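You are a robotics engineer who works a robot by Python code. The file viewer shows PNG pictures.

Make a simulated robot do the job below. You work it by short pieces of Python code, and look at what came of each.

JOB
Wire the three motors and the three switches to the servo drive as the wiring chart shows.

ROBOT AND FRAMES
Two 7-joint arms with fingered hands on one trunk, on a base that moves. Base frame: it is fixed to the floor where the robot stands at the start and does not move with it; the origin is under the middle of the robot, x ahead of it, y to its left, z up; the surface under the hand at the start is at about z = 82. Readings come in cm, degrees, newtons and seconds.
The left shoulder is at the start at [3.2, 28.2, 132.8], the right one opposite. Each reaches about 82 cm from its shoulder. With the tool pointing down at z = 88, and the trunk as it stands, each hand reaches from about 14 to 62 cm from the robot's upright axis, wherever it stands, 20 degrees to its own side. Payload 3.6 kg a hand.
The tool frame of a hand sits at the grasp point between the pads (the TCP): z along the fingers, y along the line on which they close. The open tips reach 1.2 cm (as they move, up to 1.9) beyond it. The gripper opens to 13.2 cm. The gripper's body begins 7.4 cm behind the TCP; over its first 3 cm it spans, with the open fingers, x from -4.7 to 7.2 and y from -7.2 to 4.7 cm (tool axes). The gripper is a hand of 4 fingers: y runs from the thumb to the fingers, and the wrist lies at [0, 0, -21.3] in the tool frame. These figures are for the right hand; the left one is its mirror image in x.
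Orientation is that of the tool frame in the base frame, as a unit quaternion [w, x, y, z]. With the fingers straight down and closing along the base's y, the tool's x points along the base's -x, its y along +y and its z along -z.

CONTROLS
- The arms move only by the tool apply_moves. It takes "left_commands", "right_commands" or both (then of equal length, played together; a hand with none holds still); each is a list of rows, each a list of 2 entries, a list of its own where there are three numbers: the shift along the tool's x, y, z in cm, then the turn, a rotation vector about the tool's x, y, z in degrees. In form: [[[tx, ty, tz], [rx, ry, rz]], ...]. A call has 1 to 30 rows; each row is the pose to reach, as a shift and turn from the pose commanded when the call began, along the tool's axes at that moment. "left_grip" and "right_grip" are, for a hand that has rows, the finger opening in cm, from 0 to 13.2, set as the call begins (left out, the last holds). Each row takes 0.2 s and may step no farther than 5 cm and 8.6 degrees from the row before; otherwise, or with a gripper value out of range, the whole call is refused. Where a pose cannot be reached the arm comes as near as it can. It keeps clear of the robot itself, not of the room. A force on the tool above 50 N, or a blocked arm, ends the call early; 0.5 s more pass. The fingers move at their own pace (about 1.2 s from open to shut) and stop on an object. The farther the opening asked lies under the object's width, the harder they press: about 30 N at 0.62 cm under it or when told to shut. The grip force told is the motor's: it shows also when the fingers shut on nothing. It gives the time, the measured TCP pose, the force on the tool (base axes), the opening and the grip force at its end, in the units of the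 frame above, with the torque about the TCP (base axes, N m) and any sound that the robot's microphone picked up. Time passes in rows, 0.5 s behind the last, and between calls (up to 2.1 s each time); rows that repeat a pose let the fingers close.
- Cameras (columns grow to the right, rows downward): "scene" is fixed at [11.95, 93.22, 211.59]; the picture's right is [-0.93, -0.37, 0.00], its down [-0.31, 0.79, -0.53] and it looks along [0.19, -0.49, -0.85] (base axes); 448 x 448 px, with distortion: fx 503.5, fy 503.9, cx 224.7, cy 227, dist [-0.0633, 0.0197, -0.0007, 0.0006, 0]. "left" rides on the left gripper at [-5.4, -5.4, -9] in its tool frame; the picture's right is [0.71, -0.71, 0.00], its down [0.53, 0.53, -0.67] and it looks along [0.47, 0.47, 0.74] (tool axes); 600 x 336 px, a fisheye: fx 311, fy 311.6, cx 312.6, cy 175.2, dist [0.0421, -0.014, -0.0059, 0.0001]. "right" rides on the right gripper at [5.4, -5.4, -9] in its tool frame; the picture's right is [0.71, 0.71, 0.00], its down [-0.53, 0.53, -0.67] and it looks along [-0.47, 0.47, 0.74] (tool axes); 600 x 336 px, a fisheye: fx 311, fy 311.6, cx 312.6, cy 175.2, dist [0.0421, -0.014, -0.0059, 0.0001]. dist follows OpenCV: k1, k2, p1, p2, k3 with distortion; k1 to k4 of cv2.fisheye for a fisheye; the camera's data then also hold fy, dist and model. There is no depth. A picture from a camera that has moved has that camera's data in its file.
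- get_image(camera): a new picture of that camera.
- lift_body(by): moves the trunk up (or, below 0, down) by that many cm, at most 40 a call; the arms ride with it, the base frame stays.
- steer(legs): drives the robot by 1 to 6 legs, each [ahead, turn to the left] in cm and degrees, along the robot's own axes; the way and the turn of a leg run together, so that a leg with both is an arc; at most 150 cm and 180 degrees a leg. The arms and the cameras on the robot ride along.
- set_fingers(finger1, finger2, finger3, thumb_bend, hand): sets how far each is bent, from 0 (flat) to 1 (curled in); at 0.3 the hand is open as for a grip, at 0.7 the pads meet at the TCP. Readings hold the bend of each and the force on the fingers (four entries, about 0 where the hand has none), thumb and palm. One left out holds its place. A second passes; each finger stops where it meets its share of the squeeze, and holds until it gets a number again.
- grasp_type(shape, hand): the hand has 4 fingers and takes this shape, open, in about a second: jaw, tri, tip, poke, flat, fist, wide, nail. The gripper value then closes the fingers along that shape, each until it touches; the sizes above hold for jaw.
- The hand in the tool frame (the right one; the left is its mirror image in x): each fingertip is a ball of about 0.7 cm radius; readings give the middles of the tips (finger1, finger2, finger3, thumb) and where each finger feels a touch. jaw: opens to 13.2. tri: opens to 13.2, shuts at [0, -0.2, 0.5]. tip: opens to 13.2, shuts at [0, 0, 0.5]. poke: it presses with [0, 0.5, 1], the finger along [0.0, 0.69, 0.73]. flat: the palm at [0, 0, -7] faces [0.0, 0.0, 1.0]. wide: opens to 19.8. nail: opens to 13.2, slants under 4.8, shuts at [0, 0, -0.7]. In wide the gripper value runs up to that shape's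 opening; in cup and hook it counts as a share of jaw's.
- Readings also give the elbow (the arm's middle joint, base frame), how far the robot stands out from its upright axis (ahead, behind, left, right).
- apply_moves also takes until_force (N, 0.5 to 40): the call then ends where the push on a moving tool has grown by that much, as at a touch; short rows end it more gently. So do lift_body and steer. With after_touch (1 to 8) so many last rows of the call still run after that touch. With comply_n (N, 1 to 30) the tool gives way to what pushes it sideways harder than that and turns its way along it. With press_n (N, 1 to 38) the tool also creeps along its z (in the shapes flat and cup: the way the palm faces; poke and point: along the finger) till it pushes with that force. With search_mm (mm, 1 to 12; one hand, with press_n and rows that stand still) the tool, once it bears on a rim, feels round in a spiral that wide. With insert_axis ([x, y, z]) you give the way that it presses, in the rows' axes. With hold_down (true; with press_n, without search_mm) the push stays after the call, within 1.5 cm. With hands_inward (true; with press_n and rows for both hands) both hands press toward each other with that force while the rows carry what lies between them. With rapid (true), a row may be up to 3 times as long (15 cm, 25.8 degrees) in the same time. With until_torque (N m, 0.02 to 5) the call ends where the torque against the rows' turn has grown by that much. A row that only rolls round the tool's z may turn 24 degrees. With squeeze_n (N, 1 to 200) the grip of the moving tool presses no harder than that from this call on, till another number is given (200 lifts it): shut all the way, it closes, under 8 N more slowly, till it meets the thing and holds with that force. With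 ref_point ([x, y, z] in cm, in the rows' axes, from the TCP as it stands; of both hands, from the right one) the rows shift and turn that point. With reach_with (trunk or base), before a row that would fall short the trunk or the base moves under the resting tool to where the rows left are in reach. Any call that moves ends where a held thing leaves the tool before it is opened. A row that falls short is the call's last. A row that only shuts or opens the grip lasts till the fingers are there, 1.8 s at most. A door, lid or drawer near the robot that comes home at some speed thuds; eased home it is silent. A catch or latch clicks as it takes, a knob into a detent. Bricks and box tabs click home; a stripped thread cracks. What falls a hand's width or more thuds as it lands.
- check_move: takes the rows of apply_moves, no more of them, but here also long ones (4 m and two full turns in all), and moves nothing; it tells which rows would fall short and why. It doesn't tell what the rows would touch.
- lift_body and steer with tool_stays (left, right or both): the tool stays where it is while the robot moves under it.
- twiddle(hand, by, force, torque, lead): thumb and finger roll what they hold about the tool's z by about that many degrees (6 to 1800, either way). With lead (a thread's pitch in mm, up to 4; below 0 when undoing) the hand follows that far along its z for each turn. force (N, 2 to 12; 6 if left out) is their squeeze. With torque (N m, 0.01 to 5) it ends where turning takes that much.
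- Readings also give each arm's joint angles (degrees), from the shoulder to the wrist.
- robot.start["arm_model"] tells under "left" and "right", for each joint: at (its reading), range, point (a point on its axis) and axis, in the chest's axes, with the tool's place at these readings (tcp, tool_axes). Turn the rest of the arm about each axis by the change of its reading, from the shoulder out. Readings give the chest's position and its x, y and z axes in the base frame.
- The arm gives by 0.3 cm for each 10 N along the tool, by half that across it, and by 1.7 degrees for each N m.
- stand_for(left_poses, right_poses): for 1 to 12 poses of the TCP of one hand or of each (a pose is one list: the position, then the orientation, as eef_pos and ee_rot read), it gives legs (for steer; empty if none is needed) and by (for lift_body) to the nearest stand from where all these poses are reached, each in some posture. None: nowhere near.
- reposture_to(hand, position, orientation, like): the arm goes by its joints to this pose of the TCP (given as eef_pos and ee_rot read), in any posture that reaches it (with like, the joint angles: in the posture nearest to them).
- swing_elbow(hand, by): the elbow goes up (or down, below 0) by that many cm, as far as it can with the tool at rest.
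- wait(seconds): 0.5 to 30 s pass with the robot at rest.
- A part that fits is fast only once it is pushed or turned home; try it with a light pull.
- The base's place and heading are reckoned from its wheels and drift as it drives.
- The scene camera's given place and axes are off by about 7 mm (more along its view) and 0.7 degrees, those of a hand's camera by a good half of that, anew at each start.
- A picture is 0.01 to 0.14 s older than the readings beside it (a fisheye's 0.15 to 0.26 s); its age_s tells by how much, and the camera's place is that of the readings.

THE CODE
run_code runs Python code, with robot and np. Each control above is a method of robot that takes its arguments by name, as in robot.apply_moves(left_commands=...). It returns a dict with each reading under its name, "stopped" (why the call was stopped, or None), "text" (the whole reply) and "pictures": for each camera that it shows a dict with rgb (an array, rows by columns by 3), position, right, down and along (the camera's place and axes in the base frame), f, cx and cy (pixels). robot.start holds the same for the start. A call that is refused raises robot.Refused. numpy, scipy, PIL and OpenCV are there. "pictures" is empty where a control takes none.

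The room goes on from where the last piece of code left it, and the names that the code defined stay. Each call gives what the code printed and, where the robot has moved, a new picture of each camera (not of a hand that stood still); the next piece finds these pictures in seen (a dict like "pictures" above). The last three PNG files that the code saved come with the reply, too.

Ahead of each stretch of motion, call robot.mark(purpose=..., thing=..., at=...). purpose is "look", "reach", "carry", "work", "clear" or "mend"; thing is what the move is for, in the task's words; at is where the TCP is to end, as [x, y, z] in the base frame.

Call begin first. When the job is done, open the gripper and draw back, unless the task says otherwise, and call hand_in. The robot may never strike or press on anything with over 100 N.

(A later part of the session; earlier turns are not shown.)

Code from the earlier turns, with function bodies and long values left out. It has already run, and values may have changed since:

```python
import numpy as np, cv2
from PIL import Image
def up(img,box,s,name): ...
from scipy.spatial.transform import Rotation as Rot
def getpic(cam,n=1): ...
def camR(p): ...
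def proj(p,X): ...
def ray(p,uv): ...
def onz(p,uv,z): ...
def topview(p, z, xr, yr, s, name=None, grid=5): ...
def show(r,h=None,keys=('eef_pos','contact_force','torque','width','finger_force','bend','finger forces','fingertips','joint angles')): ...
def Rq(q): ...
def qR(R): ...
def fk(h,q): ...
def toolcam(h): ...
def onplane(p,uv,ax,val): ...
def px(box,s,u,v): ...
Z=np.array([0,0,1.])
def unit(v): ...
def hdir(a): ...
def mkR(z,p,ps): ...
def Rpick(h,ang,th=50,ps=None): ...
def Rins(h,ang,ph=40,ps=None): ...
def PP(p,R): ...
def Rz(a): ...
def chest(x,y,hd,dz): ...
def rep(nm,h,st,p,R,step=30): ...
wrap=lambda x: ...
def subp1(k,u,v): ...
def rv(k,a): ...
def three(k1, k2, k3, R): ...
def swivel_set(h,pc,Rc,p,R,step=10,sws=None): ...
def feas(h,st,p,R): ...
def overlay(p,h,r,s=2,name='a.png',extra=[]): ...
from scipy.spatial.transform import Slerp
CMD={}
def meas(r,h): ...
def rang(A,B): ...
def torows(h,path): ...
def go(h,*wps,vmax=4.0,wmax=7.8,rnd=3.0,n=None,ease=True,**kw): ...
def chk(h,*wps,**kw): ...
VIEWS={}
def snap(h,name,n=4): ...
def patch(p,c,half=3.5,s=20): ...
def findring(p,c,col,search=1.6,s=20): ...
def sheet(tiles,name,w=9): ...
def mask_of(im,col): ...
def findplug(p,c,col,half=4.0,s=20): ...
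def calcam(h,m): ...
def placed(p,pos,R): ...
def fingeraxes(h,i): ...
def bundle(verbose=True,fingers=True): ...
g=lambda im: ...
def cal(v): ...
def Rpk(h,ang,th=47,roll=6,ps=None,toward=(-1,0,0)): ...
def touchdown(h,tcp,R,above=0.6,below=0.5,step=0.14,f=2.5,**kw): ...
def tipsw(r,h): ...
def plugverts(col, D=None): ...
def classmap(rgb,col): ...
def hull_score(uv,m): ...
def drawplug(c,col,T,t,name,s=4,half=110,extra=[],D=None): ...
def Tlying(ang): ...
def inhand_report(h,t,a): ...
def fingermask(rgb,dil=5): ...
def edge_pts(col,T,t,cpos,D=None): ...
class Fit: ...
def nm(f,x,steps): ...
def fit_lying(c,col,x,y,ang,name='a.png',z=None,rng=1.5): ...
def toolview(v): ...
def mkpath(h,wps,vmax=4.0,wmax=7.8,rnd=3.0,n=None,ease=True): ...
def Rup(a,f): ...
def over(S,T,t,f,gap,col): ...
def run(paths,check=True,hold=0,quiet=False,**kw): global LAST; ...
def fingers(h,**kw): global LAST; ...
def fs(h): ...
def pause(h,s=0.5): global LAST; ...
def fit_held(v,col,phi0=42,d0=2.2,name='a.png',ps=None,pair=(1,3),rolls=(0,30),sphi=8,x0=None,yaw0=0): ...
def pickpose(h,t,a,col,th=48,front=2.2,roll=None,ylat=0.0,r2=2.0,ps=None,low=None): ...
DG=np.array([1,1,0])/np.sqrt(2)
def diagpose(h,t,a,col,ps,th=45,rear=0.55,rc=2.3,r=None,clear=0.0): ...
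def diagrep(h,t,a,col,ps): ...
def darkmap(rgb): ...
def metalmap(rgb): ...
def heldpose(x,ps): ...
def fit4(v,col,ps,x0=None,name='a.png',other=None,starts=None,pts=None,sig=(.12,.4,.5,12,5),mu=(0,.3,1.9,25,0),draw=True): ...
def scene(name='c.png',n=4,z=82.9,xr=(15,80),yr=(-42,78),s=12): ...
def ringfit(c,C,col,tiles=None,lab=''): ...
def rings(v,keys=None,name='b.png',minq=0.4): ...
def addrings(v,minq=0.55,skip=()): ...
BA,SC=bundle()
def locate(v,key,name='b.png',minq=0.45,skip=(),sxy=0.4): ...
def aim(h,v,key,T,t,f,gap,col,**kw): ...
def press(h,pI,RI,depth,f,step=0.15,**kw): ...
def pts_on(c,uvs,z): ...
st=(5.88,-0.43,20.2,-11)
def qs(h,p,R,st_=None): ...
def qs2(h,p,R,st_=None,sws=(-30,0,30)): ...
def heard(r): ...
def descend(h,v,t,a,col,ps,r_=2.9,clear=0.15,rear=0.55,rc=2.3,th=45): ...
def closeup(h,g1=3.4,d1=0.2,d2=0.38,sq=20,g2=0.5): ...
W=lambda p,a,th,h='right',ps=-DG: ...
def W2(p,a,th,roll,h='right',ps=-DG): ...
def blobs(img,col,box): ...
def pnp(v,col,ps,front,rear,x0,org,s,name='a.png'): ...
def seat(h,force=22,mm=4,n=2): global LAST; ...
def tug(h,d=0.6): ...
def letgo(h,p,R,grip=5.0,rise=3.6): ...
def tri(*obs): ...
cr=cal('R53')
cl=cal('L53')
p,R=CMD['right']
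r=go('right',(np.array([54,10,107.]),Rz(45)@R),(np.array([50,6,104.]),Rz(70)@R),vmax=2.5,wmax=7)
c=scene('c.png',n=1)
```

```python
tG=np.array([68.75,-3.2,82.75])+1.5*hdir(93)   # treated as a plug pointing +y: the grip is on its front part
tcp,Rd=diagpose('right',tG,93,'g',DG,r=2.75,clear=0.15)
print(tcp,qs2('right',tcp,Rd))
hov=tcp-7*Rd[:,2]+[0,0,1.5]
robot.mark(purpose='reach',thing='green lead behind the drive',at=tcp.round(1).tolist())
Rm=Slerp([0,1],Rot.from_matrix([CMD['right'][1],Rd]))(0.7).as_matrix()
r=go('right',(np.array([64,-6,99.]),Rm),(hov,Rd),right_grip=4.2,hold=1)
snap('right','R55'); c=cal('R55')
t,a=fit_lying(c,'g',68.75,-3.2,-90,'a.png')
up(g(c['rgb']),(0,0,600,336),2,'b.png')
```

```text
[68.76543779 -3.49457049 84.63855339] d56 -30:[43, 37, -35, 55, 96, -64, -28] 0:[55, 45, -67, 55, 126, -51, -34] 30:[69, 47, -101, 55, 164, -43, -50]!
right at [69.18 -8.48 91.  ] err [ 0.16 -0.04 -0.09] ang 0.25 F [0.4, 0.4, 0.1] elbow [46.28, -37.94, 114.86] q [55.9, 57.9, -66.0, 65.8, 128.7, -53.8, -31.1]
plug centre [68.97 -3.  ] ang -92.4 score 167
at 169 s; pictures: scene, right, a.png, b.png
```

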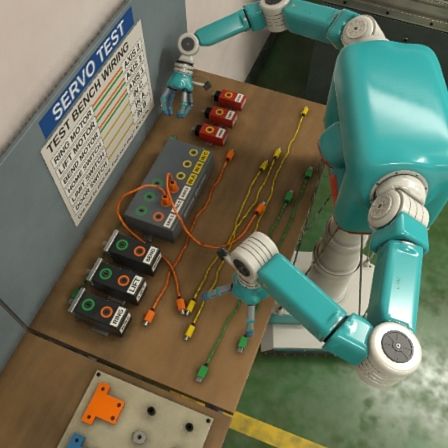

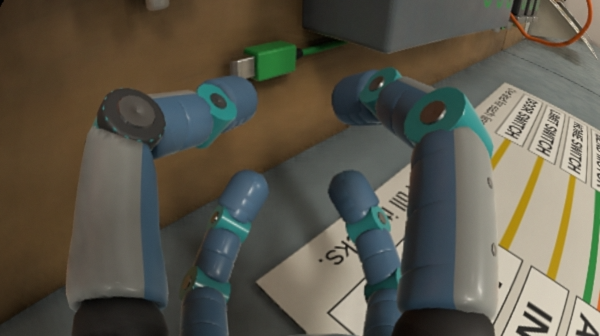

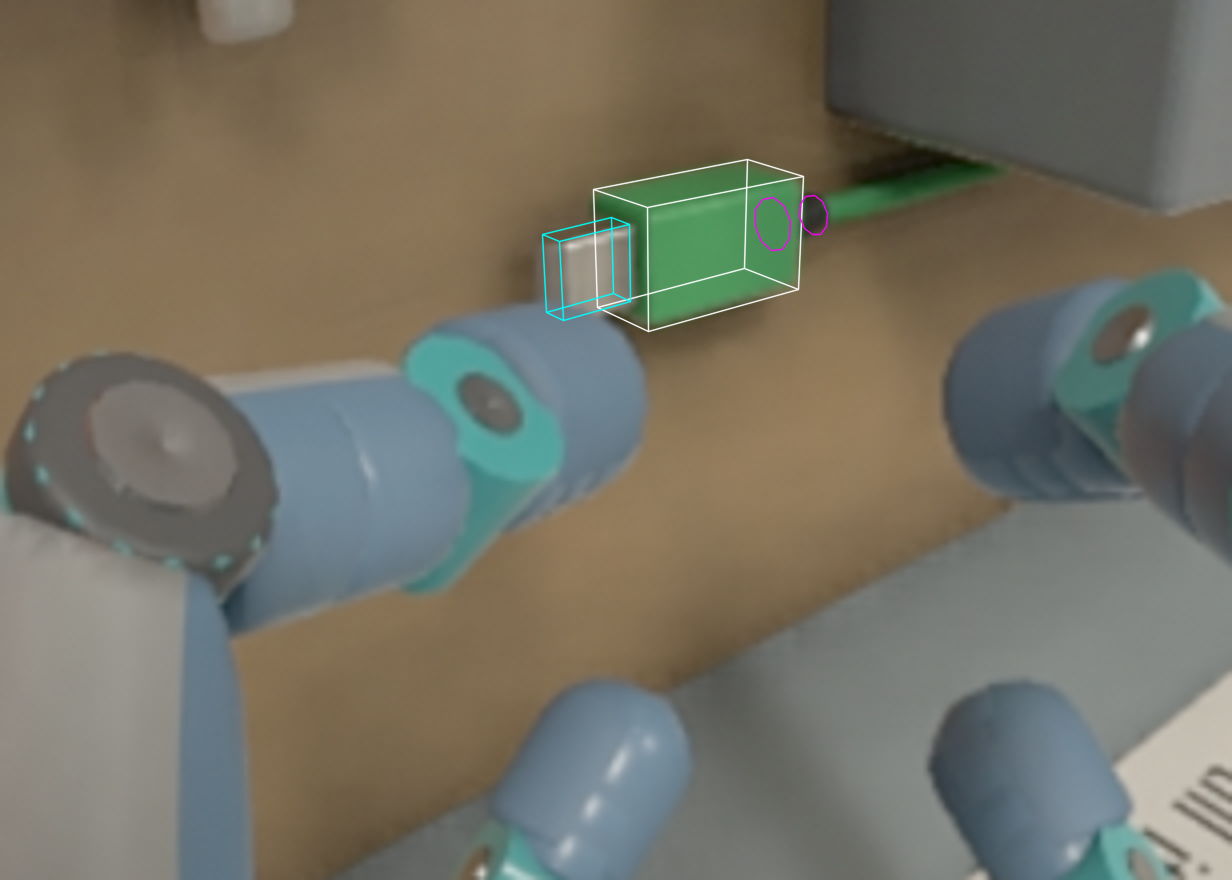

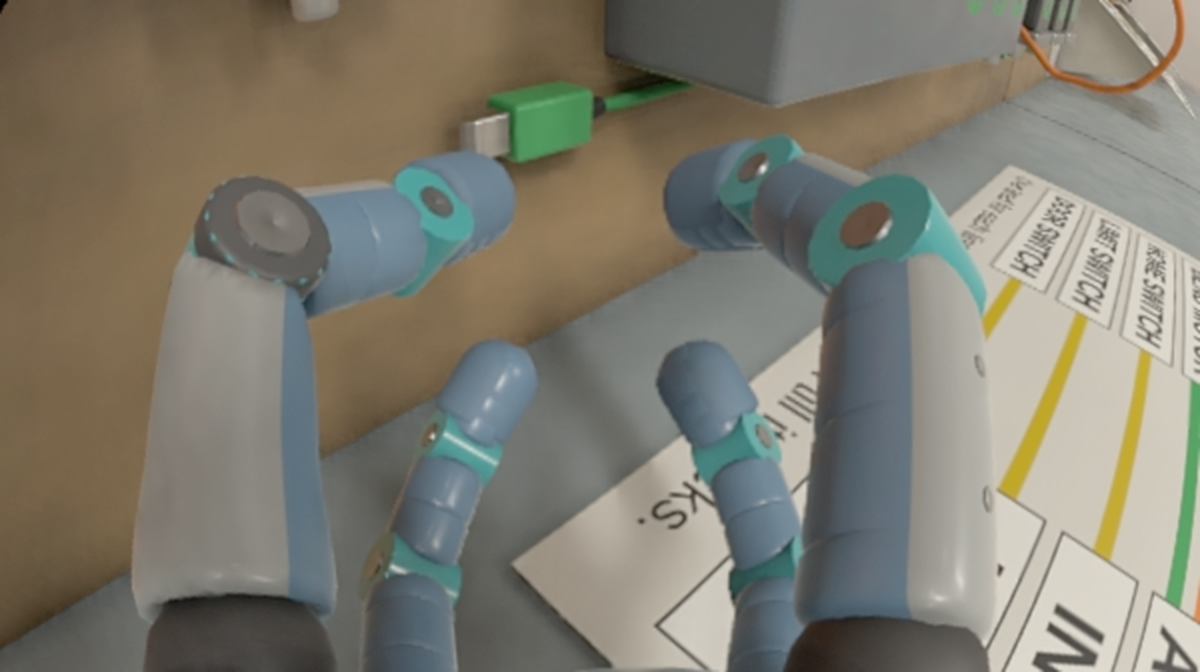

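```python
print('corner',onz(c,(304,27),82.05).round(2),onz(c,(388,52),88.93).round(2),'plunger',onz(c,(157,8),84).round(2))
ctr=t-1.5*hdir(a); aG=92; tG=ctr+1.5*hdir(aG)
off=CMD['right'][0]-VIEWS['R55']['pose'][0]; off[2]=0
tcp,Rd=diagpose('right',tG+off,aG,'g',DG,r=2.75,clear=0.15,rear=0.7,rc=2.3)
for i,e in enumerate([(1,0),(0,1),(-1,0),(0,-1)]):
    e=np.array([*e,0.]); print(i,[(tcp+Rd@(e*r_+Z*z_)).round(1).tolist() for r_,z_ in ((2.8,.5),(4.0,-0.8),(5.0,-3.5),(3.5,-7.5))])
r=go('right',(tcp-2.0*Rd[:,2]+[0,0,0.6],Rd),vmax=2.5,hold=1)
snap('right','R56'); c=cal('R56'); t,a=fit_lying(c,'g',ctr[0],ctr[1],a,'a.png',rng=0.5)
```

```text
corner [67.54  0.47 82.05] [67.48  0.26 88.93] plunger [ 64.4  -10.04  84.  ]
0 [[66.8, -1.4, 85.7], [66.0, -1.8, 87.2], [65.3, -3.2, 89.6], [66.5, -6.8, 91.7]]
1 [[70.8, -1.3, 85.7], [71.6, -1.6, 87.2], [72.4, -3.0, 89.6], [71.5, -6.6, 91.7]]
2 [[70.9, -4.1, 82.9], [71.8, -5.6, 83.2], [72.6, -8.0, 84.6], [71.6, -10.1, 88.2]]
3 [[66.9, -4.2, 82.9], [66.1, -5.8, 83.2], [65.5, -8.2, 84.6], [66.6, -10.3, 88.2]]
right at [68.86 -4.52 86.48] err [-0.06  0.01 -0.17] ang 0.43 F [0.2, -0.1, 0.2] elbow [46.55, -34.57, 111.57] q [54.9, 49.3, -66.5, 59.3, 126.1, -50.6, -31.8]
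plug centre [68.8  -3.08] ang -95.7 score 146
at 171 s; pictures: scene, right, a.png
```

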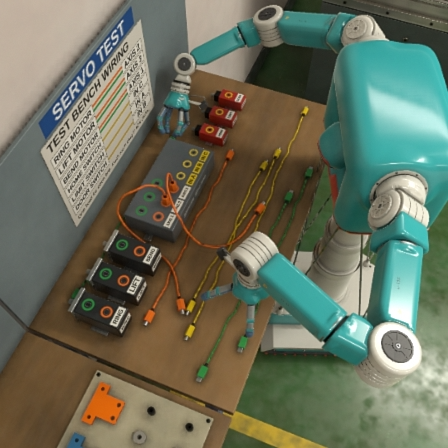

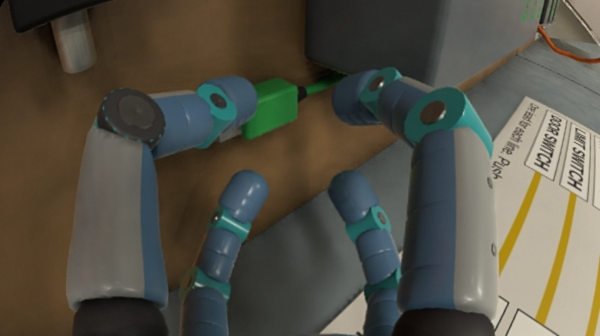

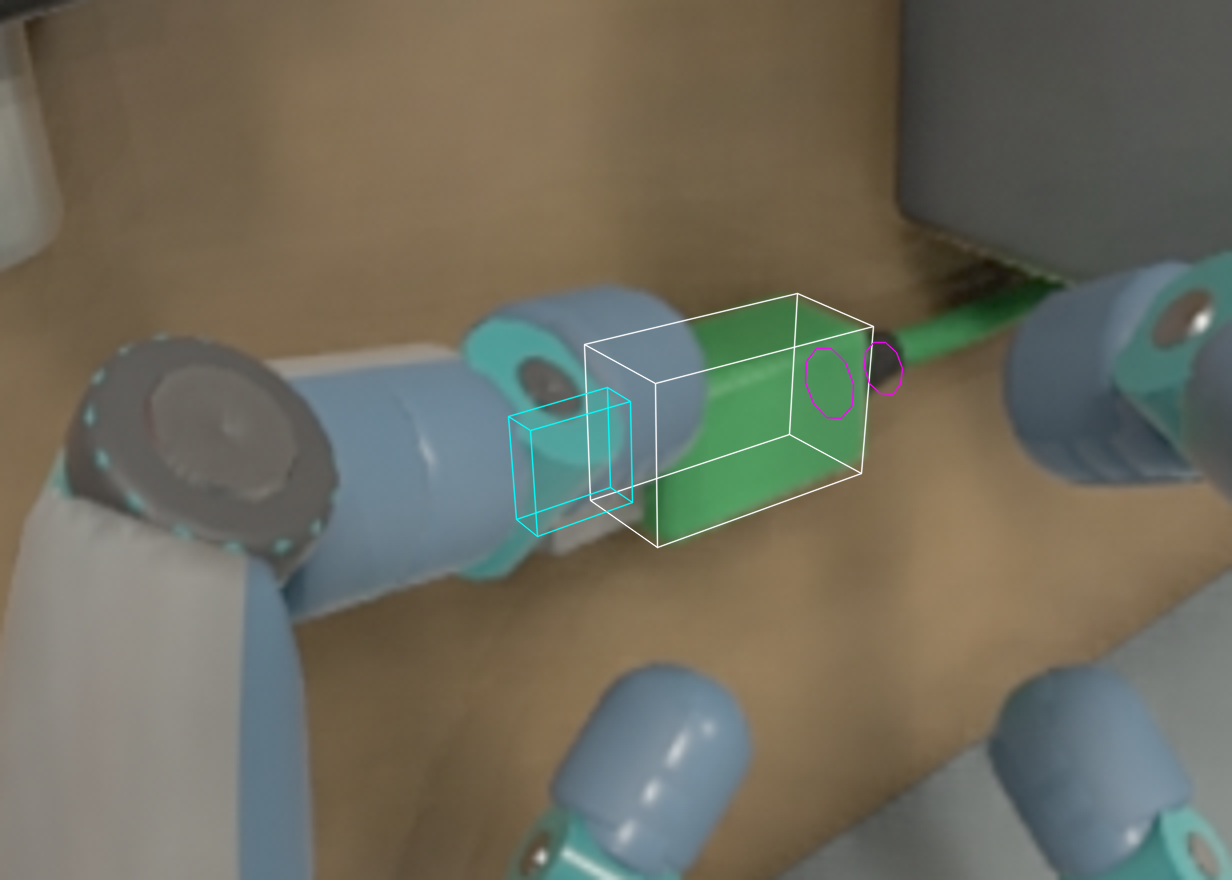

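```python
ctr=np.array([68.85,-3.05,82.73]); aG=90; tG=ctr+1.5*hdir(aG)
r=descend('right','R56',tG,aG,'g',DG,r_=2.78,clear=0.12,rear=0.7); fs('right')
snap('right','R57'); c=cal('R57'); t,a=fit_lying(c,'g',ctr[0],ctr[1],-93,'b.png',rng=0.5)
r=closeup('right',g1=3.3)
p,R=CMD['right']
robot.mark(purpose='carry',thing='green lead, out from behind the drive',at=[70,2,151])
r=go('right',(p+[0.4,-2.5,3],R),vmax=1.5,hold=1); fs('right')
snap('right','R58'); up(g(cal('R58')['rgb']),(200,40,420,220),5,'a.png')
```

```text
right at [68.79 -3.27 84.64] err [-0.1  -0.07  0.02] ang 0.10 F [-0.9, -0.3, 0.2] elbow [46.87, -33.8, 111.09] q [55.0, 47.4, -69.2, 58.5, 127.2, -46.2, -31.1]
rear tips from rear end 0.62, plug left of middle by -0.06, heading off 0.0
tips z [85.67 85.69 82.94 82.93]
t 172.1 bend [0.58, 0.57, 0.57, 0.57] ff [0.0, 0.0, 0.0, 0.0, 0.1, 0.1] tips [[2.69, 0.11, 0.52], [0.01, 2.78, 0.48], [-2.66, -0.05, 0.49], [-0.01, -2.8, 0.44]] touch None F [-0.9, -0.3, 0.2]
plug centre [68.66 -3.16] ang -95.5 score 178
t 173.0 bend [0.74, 0.73, 0.65, 0.6] ff [0.0, 0.0, 13.8, 0.0, 13.8, 0.0] tips [[0.53, 0.01, -0.32], [-0.01, 0.64, -0.33], [-1.66, 0.04, 0.23], [0.0, -1.91, 0.24]] touch [None, None, [-1.52, -0.36, 0.31], [-0.27, -1.62, 0.3]] F [-0.3, -0.4, 0.2]
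t 174.0 bend [0.73, 0.73, 0.64, 0.61] ff [0.1, 0.0, 22.3, 0.1, 22.3, 0.0] tips [[0.5, -0.03, -0.21], [-0.03, 0.51, -0.18], [-1.66, -0.04, 0.34], [0.0, -1.77, 0.25]] touch [None, None, [-1.36, -0.26, 0.48], [-0.21, -1.62, 0.27]] F [0.5, 0.5, 0.4]
right at [69.32 -5.58 87.13] err [ 0.04  0.12 -0.08] ang 0.04 F [0.9, -0.1, -0.2] elbow [46.37, -35.81, 112.37] q [55.1, 52.2, -67.6, 62.3, 127.1, -48.5, -29.8]
t 175.3 bend [0.73, 0.73, 0.64, 0.61] ff [0.1, 0.0, 22.5, 0.0, 22.6, 0.1] tips [[0.5, -0.03, -0.21], [-0.03, 0.51, -0.18], [-1.66, -0.04, 0.34], [0.0, -1.77, 0.25]] touch [None, None, [-1.54, -0.34, 0.55], [-0.18, -1.67, 0.28]] F [0.9, -0.1, -0.2]
at 175 s; pictures: scene, right, b.png, a.png
```

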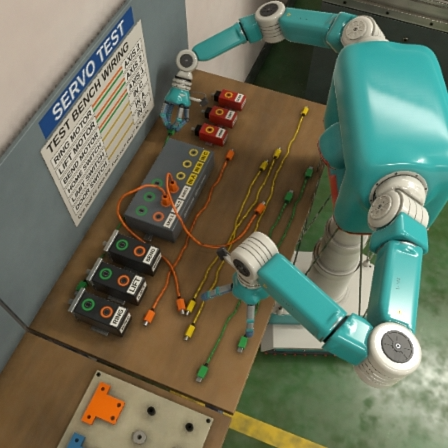

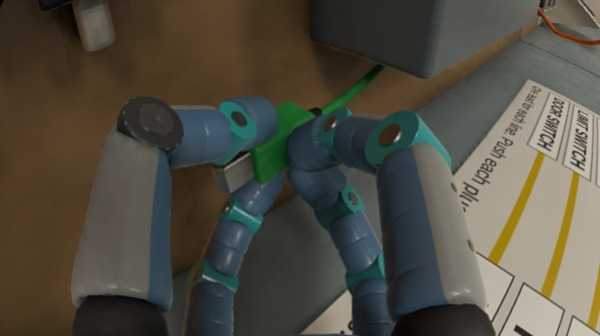

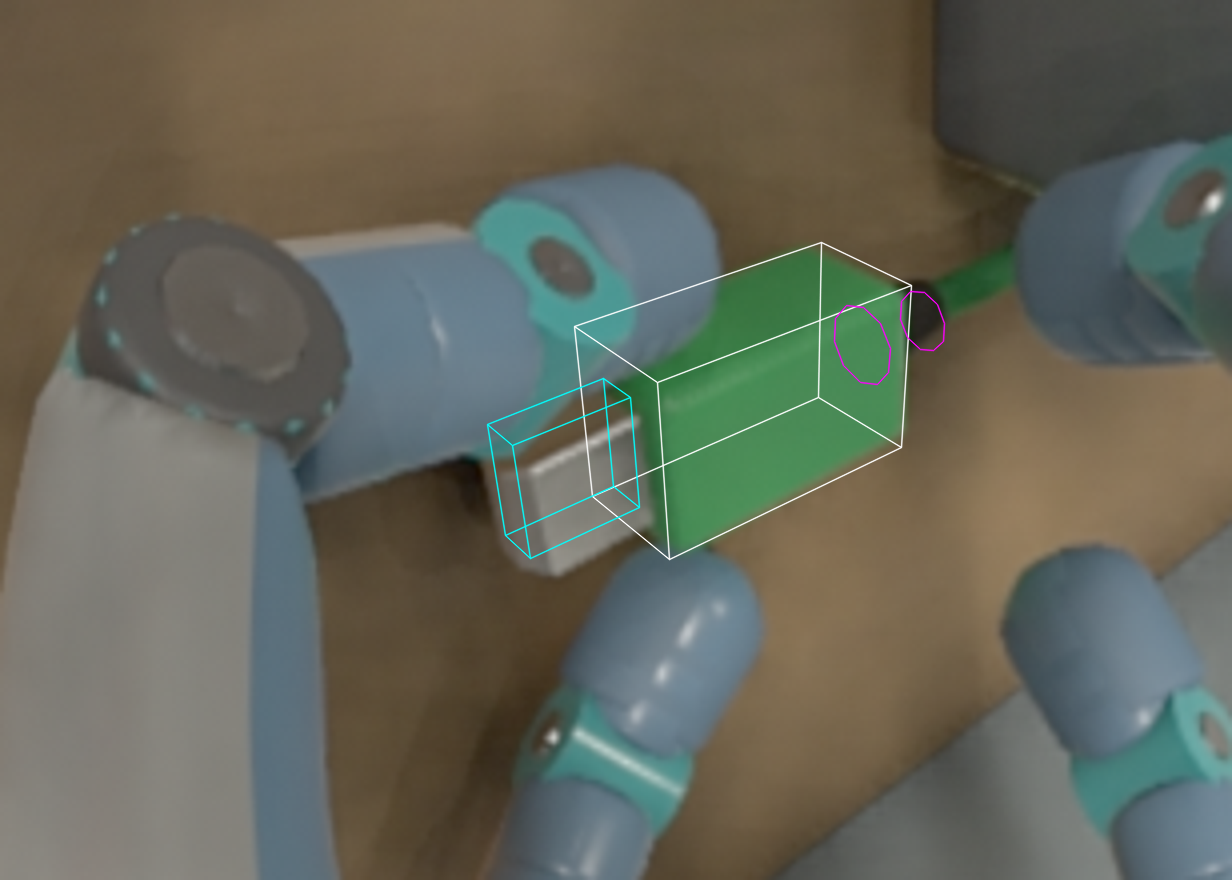

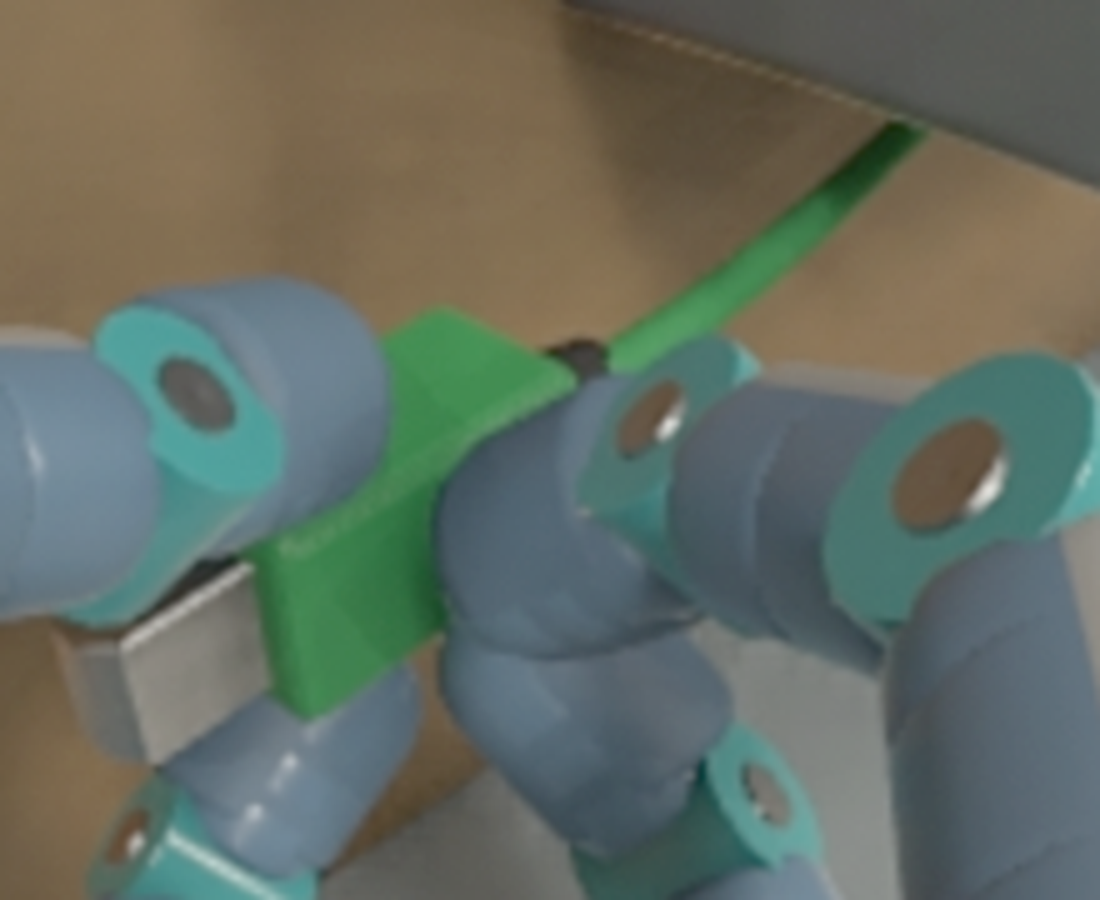

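```python
WG=lambda p,a,th,roll=0:W2(p,a,th,roll,ps=DG)
drag=[WG([70.5,-20,90],88,45),WG([71,-31,96],80,50)]
hoist=[WG([71,-24,118],66,62),WG([70.5,-10,138],62,80),WG([69.5,-2,149],65,90)]
land=[WG([56,-2,150],75,88),WG([44,9,147],88,82),WG([43,11,139],90,78),WG([43,-5,120],90,65),WG([43,-22,98],90,50),WG([43,-31,86],90,45)]
for p,R in drag+hoist+land:
    d,res=swivel_set('right',*chest(*st),p,R,sws=(-20,10)); print(p,'d%.0f'%d,[(qq.round(0).tolist(),e.round(0).tolist(),ok) for sw,qq,e,ok in res])
chk('right',*drag,*hoist); chk('right',*drag,*hoist,*land)
r=go('right',*drag,vmax=3.0,wmax=6); fs('right'); heard(r)
c=scene('c.png',n=2)
```

```text
[ 70.5 -20.   90. ] d55 [([35.0, 56.0, -29.0, 60.0, 108.0, -72.0, -33.0], [42.0, -42.0, 109.0], True), ([50.0, 66.0, -65.0, 60.0, 138.0, -59.0, -42.0], [44.0, -43.0, 115.0], True)]
[ 71. -31.  96.] d55 [([27.0, 66.0, -16.0, 58.0, 116.0, -78.0, -36.0], [39.0, -47.0, 111.0], True), ([41.0, 77.0, -53.0, 58.0, 145.0, -66.0, -46.0], [40.0, -48.0, 117.0], True)]
[ 71. -24. 118.] d48 [([29.0, 80.0, -7.0, 86.0, 122.0, -61.0, 2.0], [38.0, -51.0, 119.0], True), ([64.0, 97.0, -64.0, 86.0, 154.0, -47.0, -18.0], [36.0, -51.0, 128.0], True)]
[ 70.5 -10.  138. ] d47 [([71.0, 79.0, -34.0, 89.0, 115.0, -43.0, 29.0], [43.0, -45.0, 126.0], True), ([-63.0, 127.0, 81.0, 89.0, 158.0, -28.0, 2.0], [38.0, -46.0, 135.0], True)]
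[ 69.5  -2.  149. ] d51 [([93.0, 69.0, -46.0, 77.0, 115.0, -38.0, 33.0], [45.0, -38.0, 131.0], True), ([-58.0, 140.0, 86.0, 77.0, 162.0, -25.0, 5.0], [41.0, -40.0, 138.0], True)]
[ 56.  -2. 150.] d44 [([92.0, 78.0, -40.0, 99.0, 118.0, -40.0, 45.0], [42.0, -43.0, 132.0], True), ([-38.0, 129.0, 74.0, 99.0, 166.0, -25.0, 11.0], [35.0, -45.0, 140.0], False)]
[ 44.   9. 147.] d40 [([95.0, 59.0, -34.0, 107.0, 101.0, -47.0, 64.0], [47.0, -34.0, 132.0], True), ([-56.0, 141.0, 105.0, 107.0, 133.0, -25.0, 45.0], [40.0, -39.0, 140.0], True)]
[ 43.  11. 139.] d37 [([85.0, 55.0, -33.0, 116.0, 92.0, -48.0, 67.0], [48.0, -33.0, 127.0], True), ([113.0, 71.0, -70.0, 116.0, 116.0, -22.0, 57.0], [43.0, -38.0, 137.0], True)]
[ 43.  -5. 120.] d26 [([27.0, 77.0, -2.0, 141.0, 109.0, -48.0, 39.0], [38.0, -50.0, 117.0], True), ([76.0, 102.0, -63.0, 141.0, 140.0, -24.0, 11.0], [34.0, -52.0, 131.0], True)]
[ 43. -22.  98.] d29 [([-30.0, 58.0, 23.0, 133.0, 104.0, -70.0, -10.0], [19.0, -54.0, 107.0], True), ([-46.0, 82.0, 22.0, 133.0, 122.0, -44.0, -23.0], [22.0, -57.0, 120.0], True)]
[ 43. -31.  86.] d38 [([-33.0, 47.0, 20.0, 114.0, 96.0, -79.0, -35.0], [15.0, -51.0, 103.0], True), ([-41.0, 70.0, 8.0, 114.0, 115.0, -54.0, -43.0], [19.0, -56.0, 114.0], True)]
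26 every row is in reach
right fingertips at the last pose, as now bent (base frame): [[69.1, -2.1, 149.4], [69.8, -2.4, 149.3], [70.8, -2.3, 147.8], [68.5, -1.3, 147.7]]
27 every row is in reach
right fingertips at the last pose, as now bent (base frame): [[42.6, -30.8, 86.4], [43.4, -30.9, 86.4], [44.2, -31.6, 84.9], [41.7, -31.7, 84.9]]
right at [ 70.98 -30.97  95.93] err [-0.02  0.03 -0.07] ang 0.19 F [-0.6, 0.1, -0.3] elbow [40.25, -47.82, 117.47] q [40.4, 76.5, -51.9, 57.4, 144.5, -67.0, -46.2]
t 178.2 bend [0.73, 0.73, 0.65, 0.61] ff [0.1, 0.0, 22.2, 0.0, 22.2, 0.0] tips [[0.5, -0.03, -0.21], [-0.03, 0.51, -0.18], [-1.66, -0.04, 0.34], [0.0, -1.77, 0.25]] touch [None, None, [-1.5, -0.34, 0.55], [-0.13, -1.48, 0.4]] F [-0.6, 0.1, -0.3]
at 179 s; pictures: scene, right, c.png
```

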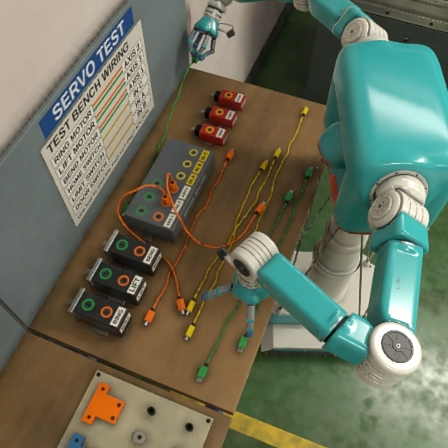

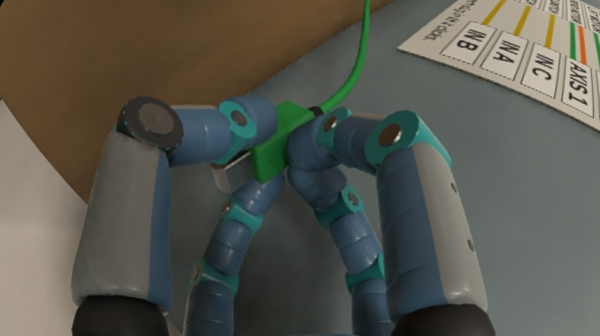

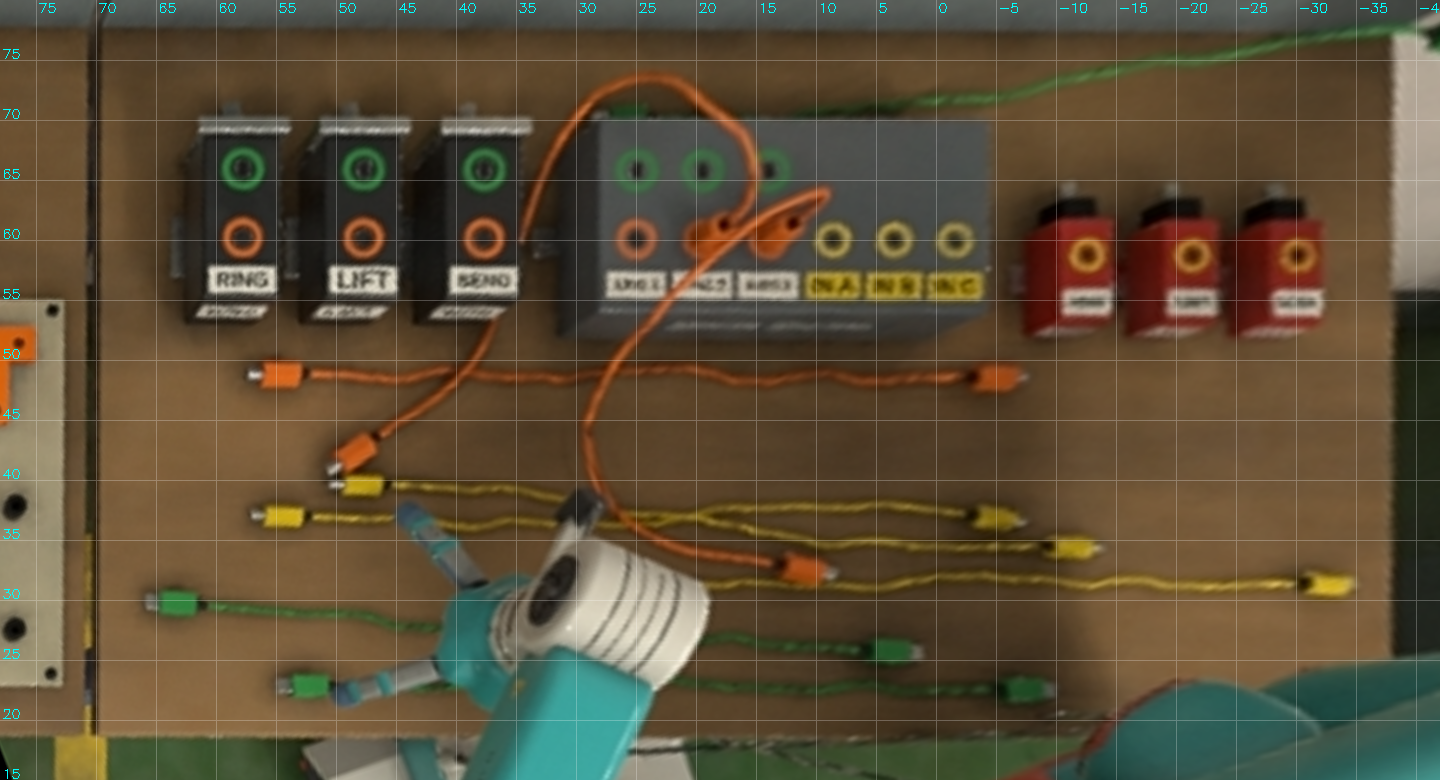

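```python
Ps=np.array([onz(SC,(322,2),z) for z in (70,80,90,100,110)]); print(Ps.round(0))
vis=[]
for v in VIEWS:
    if v=='S' or VIEWS[v].get('stand',1)!=1 or 'hand' not in VIEWS[v]: continue
    u=proj(cal(v),Ps); ok=(u[:,0]>0)&(u[:,0]<600)&(u[:,1]>0)&(u[:,1]<336)
    if ok.sum()>=2: vis.append((v,int(ok.sum())))
print(vis)
if vis:
    tiles=[]
    for v,_ in vis[-4:]:
        cc=cal(v); im=np.uint8(g(cc['rgb'])).copy()
        for u in proj(cc,Ps): cv2.circle(im,(int(u[0]),int(u[1])),3,(255,0,255),-1)
        tiles.append(im)
    while len(tiles)<4: tiles.append(tiles[0]*0)
    Image.fromarray(np.r_[np.concatenate(tiles[:2],1),np.concatenate(tiles[2:],1)]).save('a.png')
```

```text
[[  45. -113.   70.]
 [  43.  -98.   80.]
 [  40.  -84.   90.]
 [  38.  -69.  100.]
 [  36.  -55.  110.]]
[]
at 179 s; pictures: none, as the robot has not moved
```

```python
robot.mark(purpose='carry',thing='green lead to the free lane in front of the drive',at=[43,-31,85])
r=go('right',*hoist,*land[:2],vmax=3.2,wmax=6); fs('right'); heard(r)
tiles=[]
for i in range(3):
    S=robot.get_image(camera='scene'); im=S['pictures']['scene']['rgb']; tiles.append(im[0:280,150:310])
Image.fromarray(np.uint8(g(np.concatenate(tiles,1)))).resize((160*3*3,840),Image.LANCZOS).save('b.png')
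```

```text
right at [ 44.27   8.9  146.95] err [ 0.13  0.03 -0.08] ang 0.22 F [0.0, -0.6, 0.3] elbow [44.21, -37.88, 137.27] q [105.2, 71.9, -52.7, 112.8, 112.5, -31.9, 59.7]
right at [ 44.11   8.88 146.96] err [ 0.11 -0.12 -0.04] ang 0.31 F [-0.3, -0.4, -0.1] elbow [44.21, -37.88, 137.27] q [105.4, 71.9, -52.8, 112.9, 112.3, -31.8, 60.1]
t 186.2 bend [0.73, 0.73, 0.65, 0.61] ff [0.0, 0.1, 22.8, 0.0, 22.9, 0.0] tips [[0.5, -0.03, -0.21], [-0.03, 0.51, -0.18], [-1.66, -0.04, 0.34], [-0.02, -1.88, 0.46]] touch [None, None, [-1.43, -0.26, 0.62], [-0.19, -1.58, 0.35]] F [-0.3, -0.4, -0.1]
at 188 s; pictures: scene, right, b.png
```

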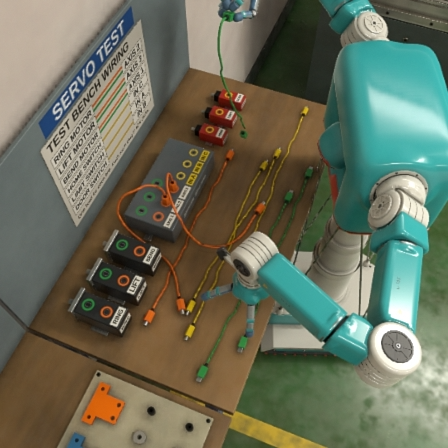

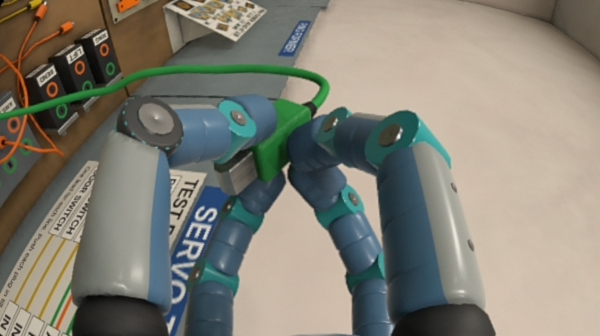

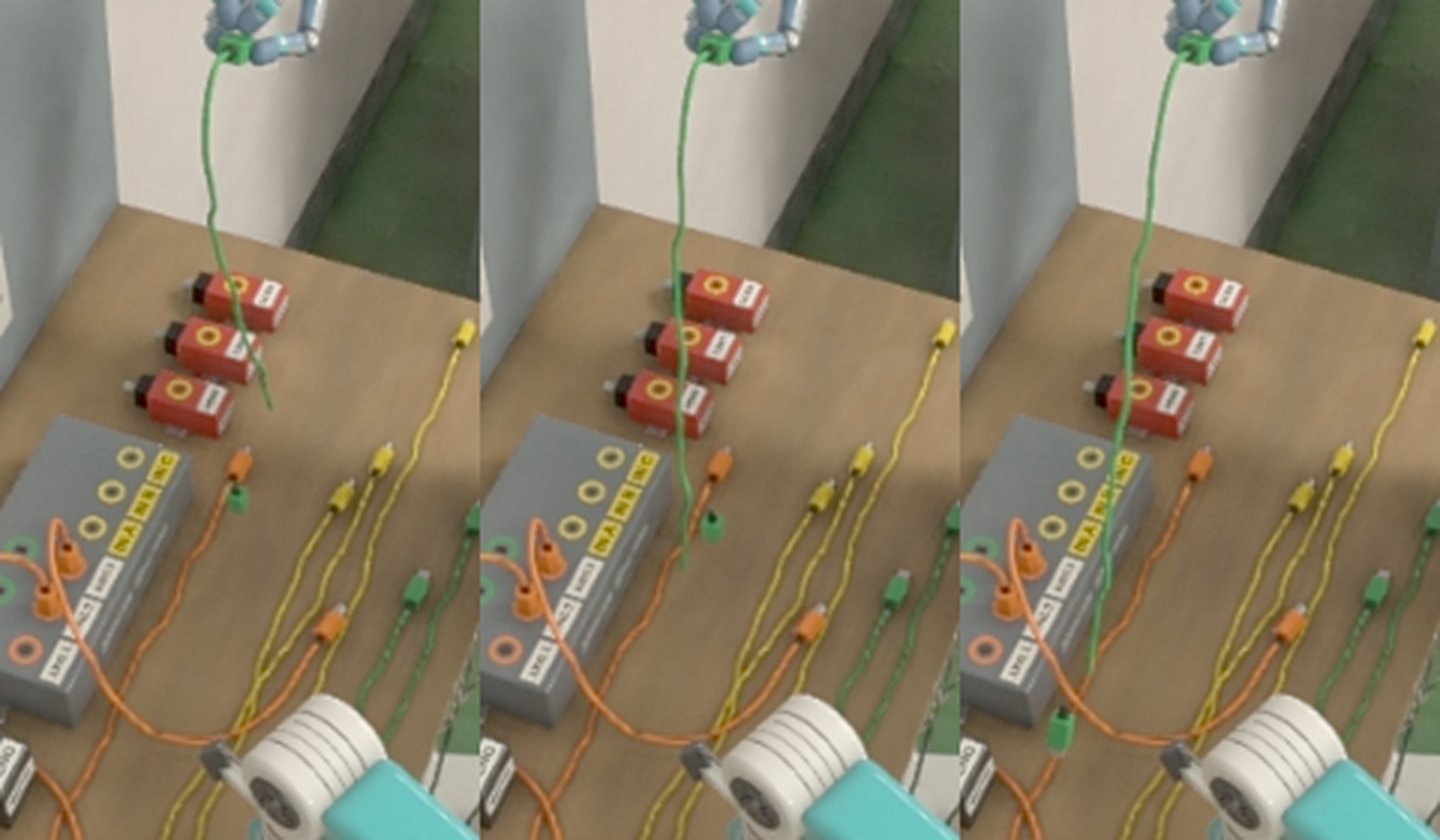

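```python
r=go('right',WG([43.2,9,138],90,78),vmax=0.6,wmax=3,hold=3); fs('right'); heard(r)
c=scene('c.png',n=1)
```

```text
right at [ 43.19   9.04 138.02] err [-0.01  0.04  0.02] ang 0.34 F [-0.5, -0.7, 0.1] elbow [44.25, -39.49, 134.82] q [98.8, 74.4, -57.3, 123.8, 106.2, -25.6, 61.9]
t 196.3 bend [0.73, 0.73, 0.65, 0.61] ff [0.0, 0.1, 23.3, 0.0, 23.3, 0.0] tips [[0.5, -0.03, -0.21], [-0.03, 0.51, -0.18], [-1.58, 0.0, 0.31], [-0.02, -1.88, 0.46]] touch [None, None, [-1.37, -0.32, 0.58], [-0.2, -1.68, 0.39]] F [-0.5, -0.7, 0.1]
at 197 s; pictures: scene, right, c.png
```

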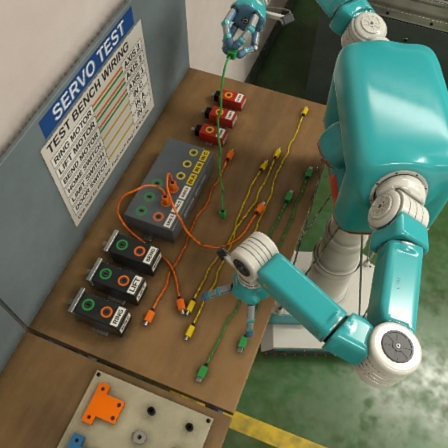

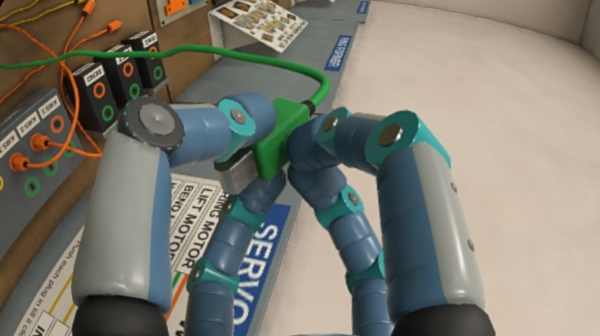

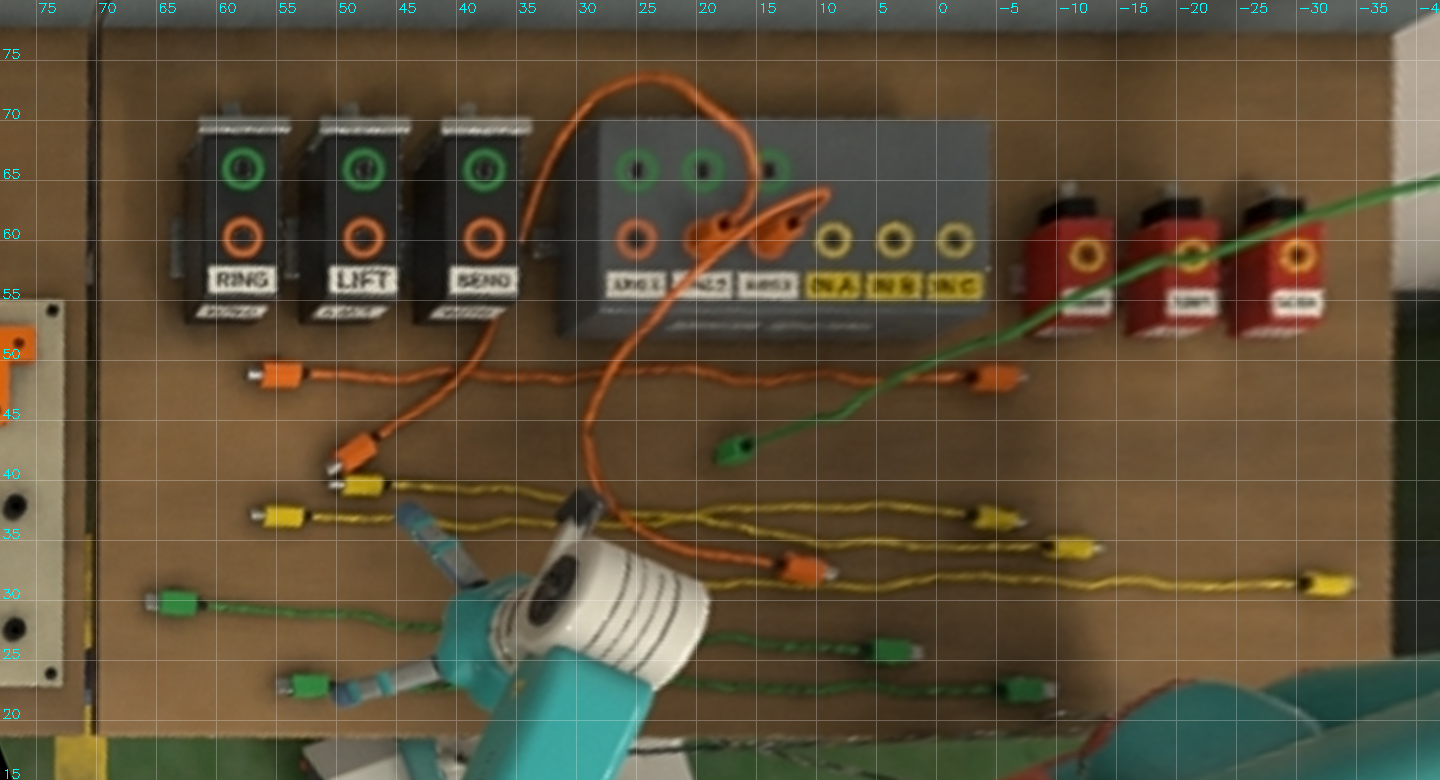

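```python
lay=[WG([43,-5,131],90,72),WG([43,-19,119],92,62),WG([43,-29,103],92,52),WG([43,-32,88],90,45),WG([43,-32,85.2],90,45)]
chk('right',*lay)
r=go('right',*lay,vmax=3.2,wmax=6); fs('right'); heard(r)
c=scene('c.png',n=1); snap('right','R59',2)
```

```text
22 every row is in reach
right fingertips at the last pose, as now bent (base frame): [[42.7, -31.8, 85.6], [43.4, -31.8, 85.5], [44.2, -32.5, 84.1], [41.7, -32.6, 83.9]]
right at [ 42.98 -32.07  85.17] err [-0.02 -0.07 -0.03] ang 0.35 F [0.0, -0.8, 1.1] elbow [14.59, -49.69, 100.34] q [-25.5, 40.8, 22.7, 108.8, 91.6, -86.8, -36.0]
t 204.1 bend [0.73, 0.73, 0.65, 0.61] ff [0.1, 0.1, 22.3, 0.0, 22.2, 0.0] tips [[0.5, -0.03, -0.21], [-0.03, 0.51, -0.18], [-1.58, 0.0, 0.31], [0.0, -1.83, 0.4]] touch [None, None, [-1.45, -0.34, 0.48], [-0.22, -1.57, 0.4]] F [0.0, -0.8, 1.1]
at 204 s; pictures: scene, right, c.png
```

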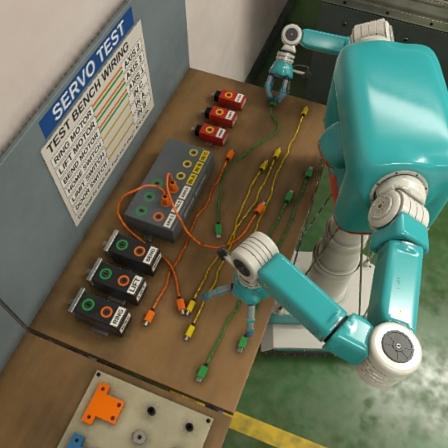

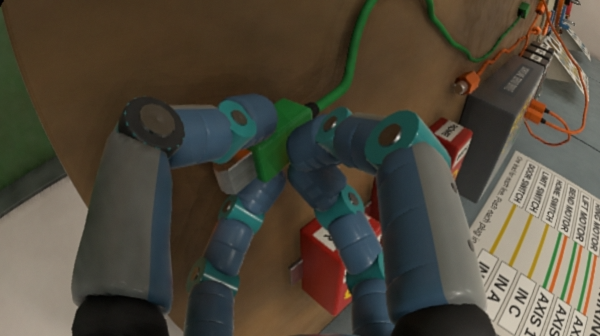

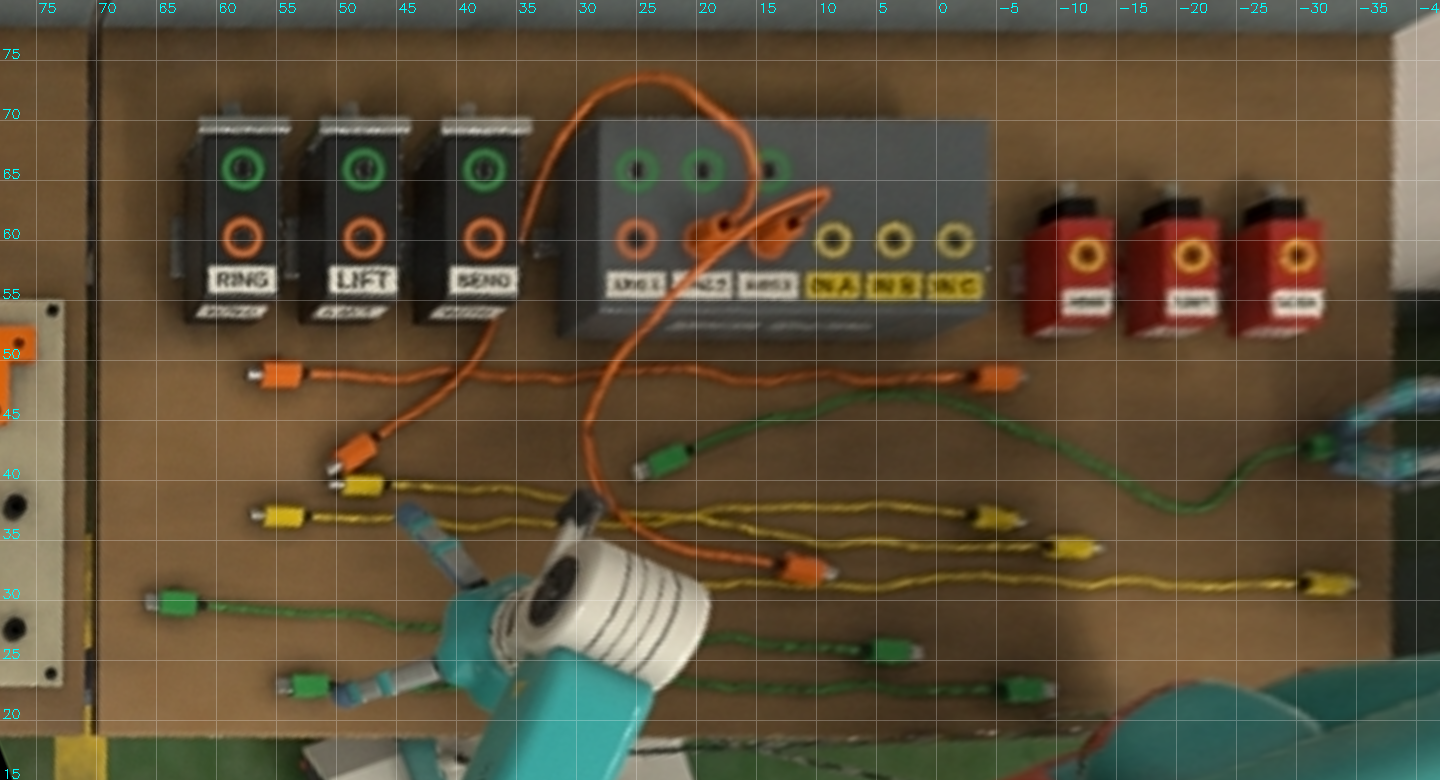

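```python
p,R=CMD['right']
r=run({'right':[(p-[0,0,d],R) for d in (0.3,0.55,0.75,0.9)]},until_force=2.5); fs('right')
p,R=CMD['right']
robot.mark(purpose='clear',thing='green lead laid in the lane',at=[43,-35,101])
r=run({'right':[(p+[0,0,0.15],R),(p+[0,0,0.4],R)]},right_grip=5.0,quiet=True)
r=go('right',(p+[0,-1.5,4],R),(np.array([44,-34,101.]),Rpick('right',80,25,DG)),vmax=3.5); fs('right'); heard(r)
c=scene('c.png',n=4); SCB=c
```

```text
right at [ 43.01 -31.84  84.16] err [ 0.02  0.18 -0.13] ang 0.32 F [0.2, 0.4, 0.8] elbow [14.24, -49.25, 99.82] q [-25.1, 40.3, 21.7, 107.5, 90.8, -86.2, -37.1]
t 205.5 bend [0.73, 0.73, 0.65, 0.61] ff [0.0, 0.0, 22.3, 0.1, 22.6, 0.0] tips [[0.5, -0.03, -0.21], [-0.03, 0.51, -0.18], [-1.58, 0.0, 0.31], [0.0, -1.83, 0.4]] touch [None, None, [-1.4, -0.28, 0.49], [-0.17, -1.55, 0.39]] F [0.2, 0.4, 0.8]
right at [ 44.07 -33.93 100.93] err [ 0.07  0.07 -0.07] ang 0.40 F [-0.9, -0.2, -1.5] elbow [18.86, -55.49, 109.99] q [-27.3, 61.7, 40.3, 129.9, 96.0, -94.5, 3.5]
t 208.4 bend [0.55, 0.55, 0.55, 0.55] ff [0.0, 0.0, 0.0, 0.0, 0.0, 0.1] tips [[3.25, -0.01, 0.56], [-0.04, 3.07, 0.47], [-3.12, 0.02, 0.56], [-0.09, -3.18, 0.47]] touch None F [-0.9, -0.2, -1.5]
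at 208 s; pictures: scene, right, c.png
```

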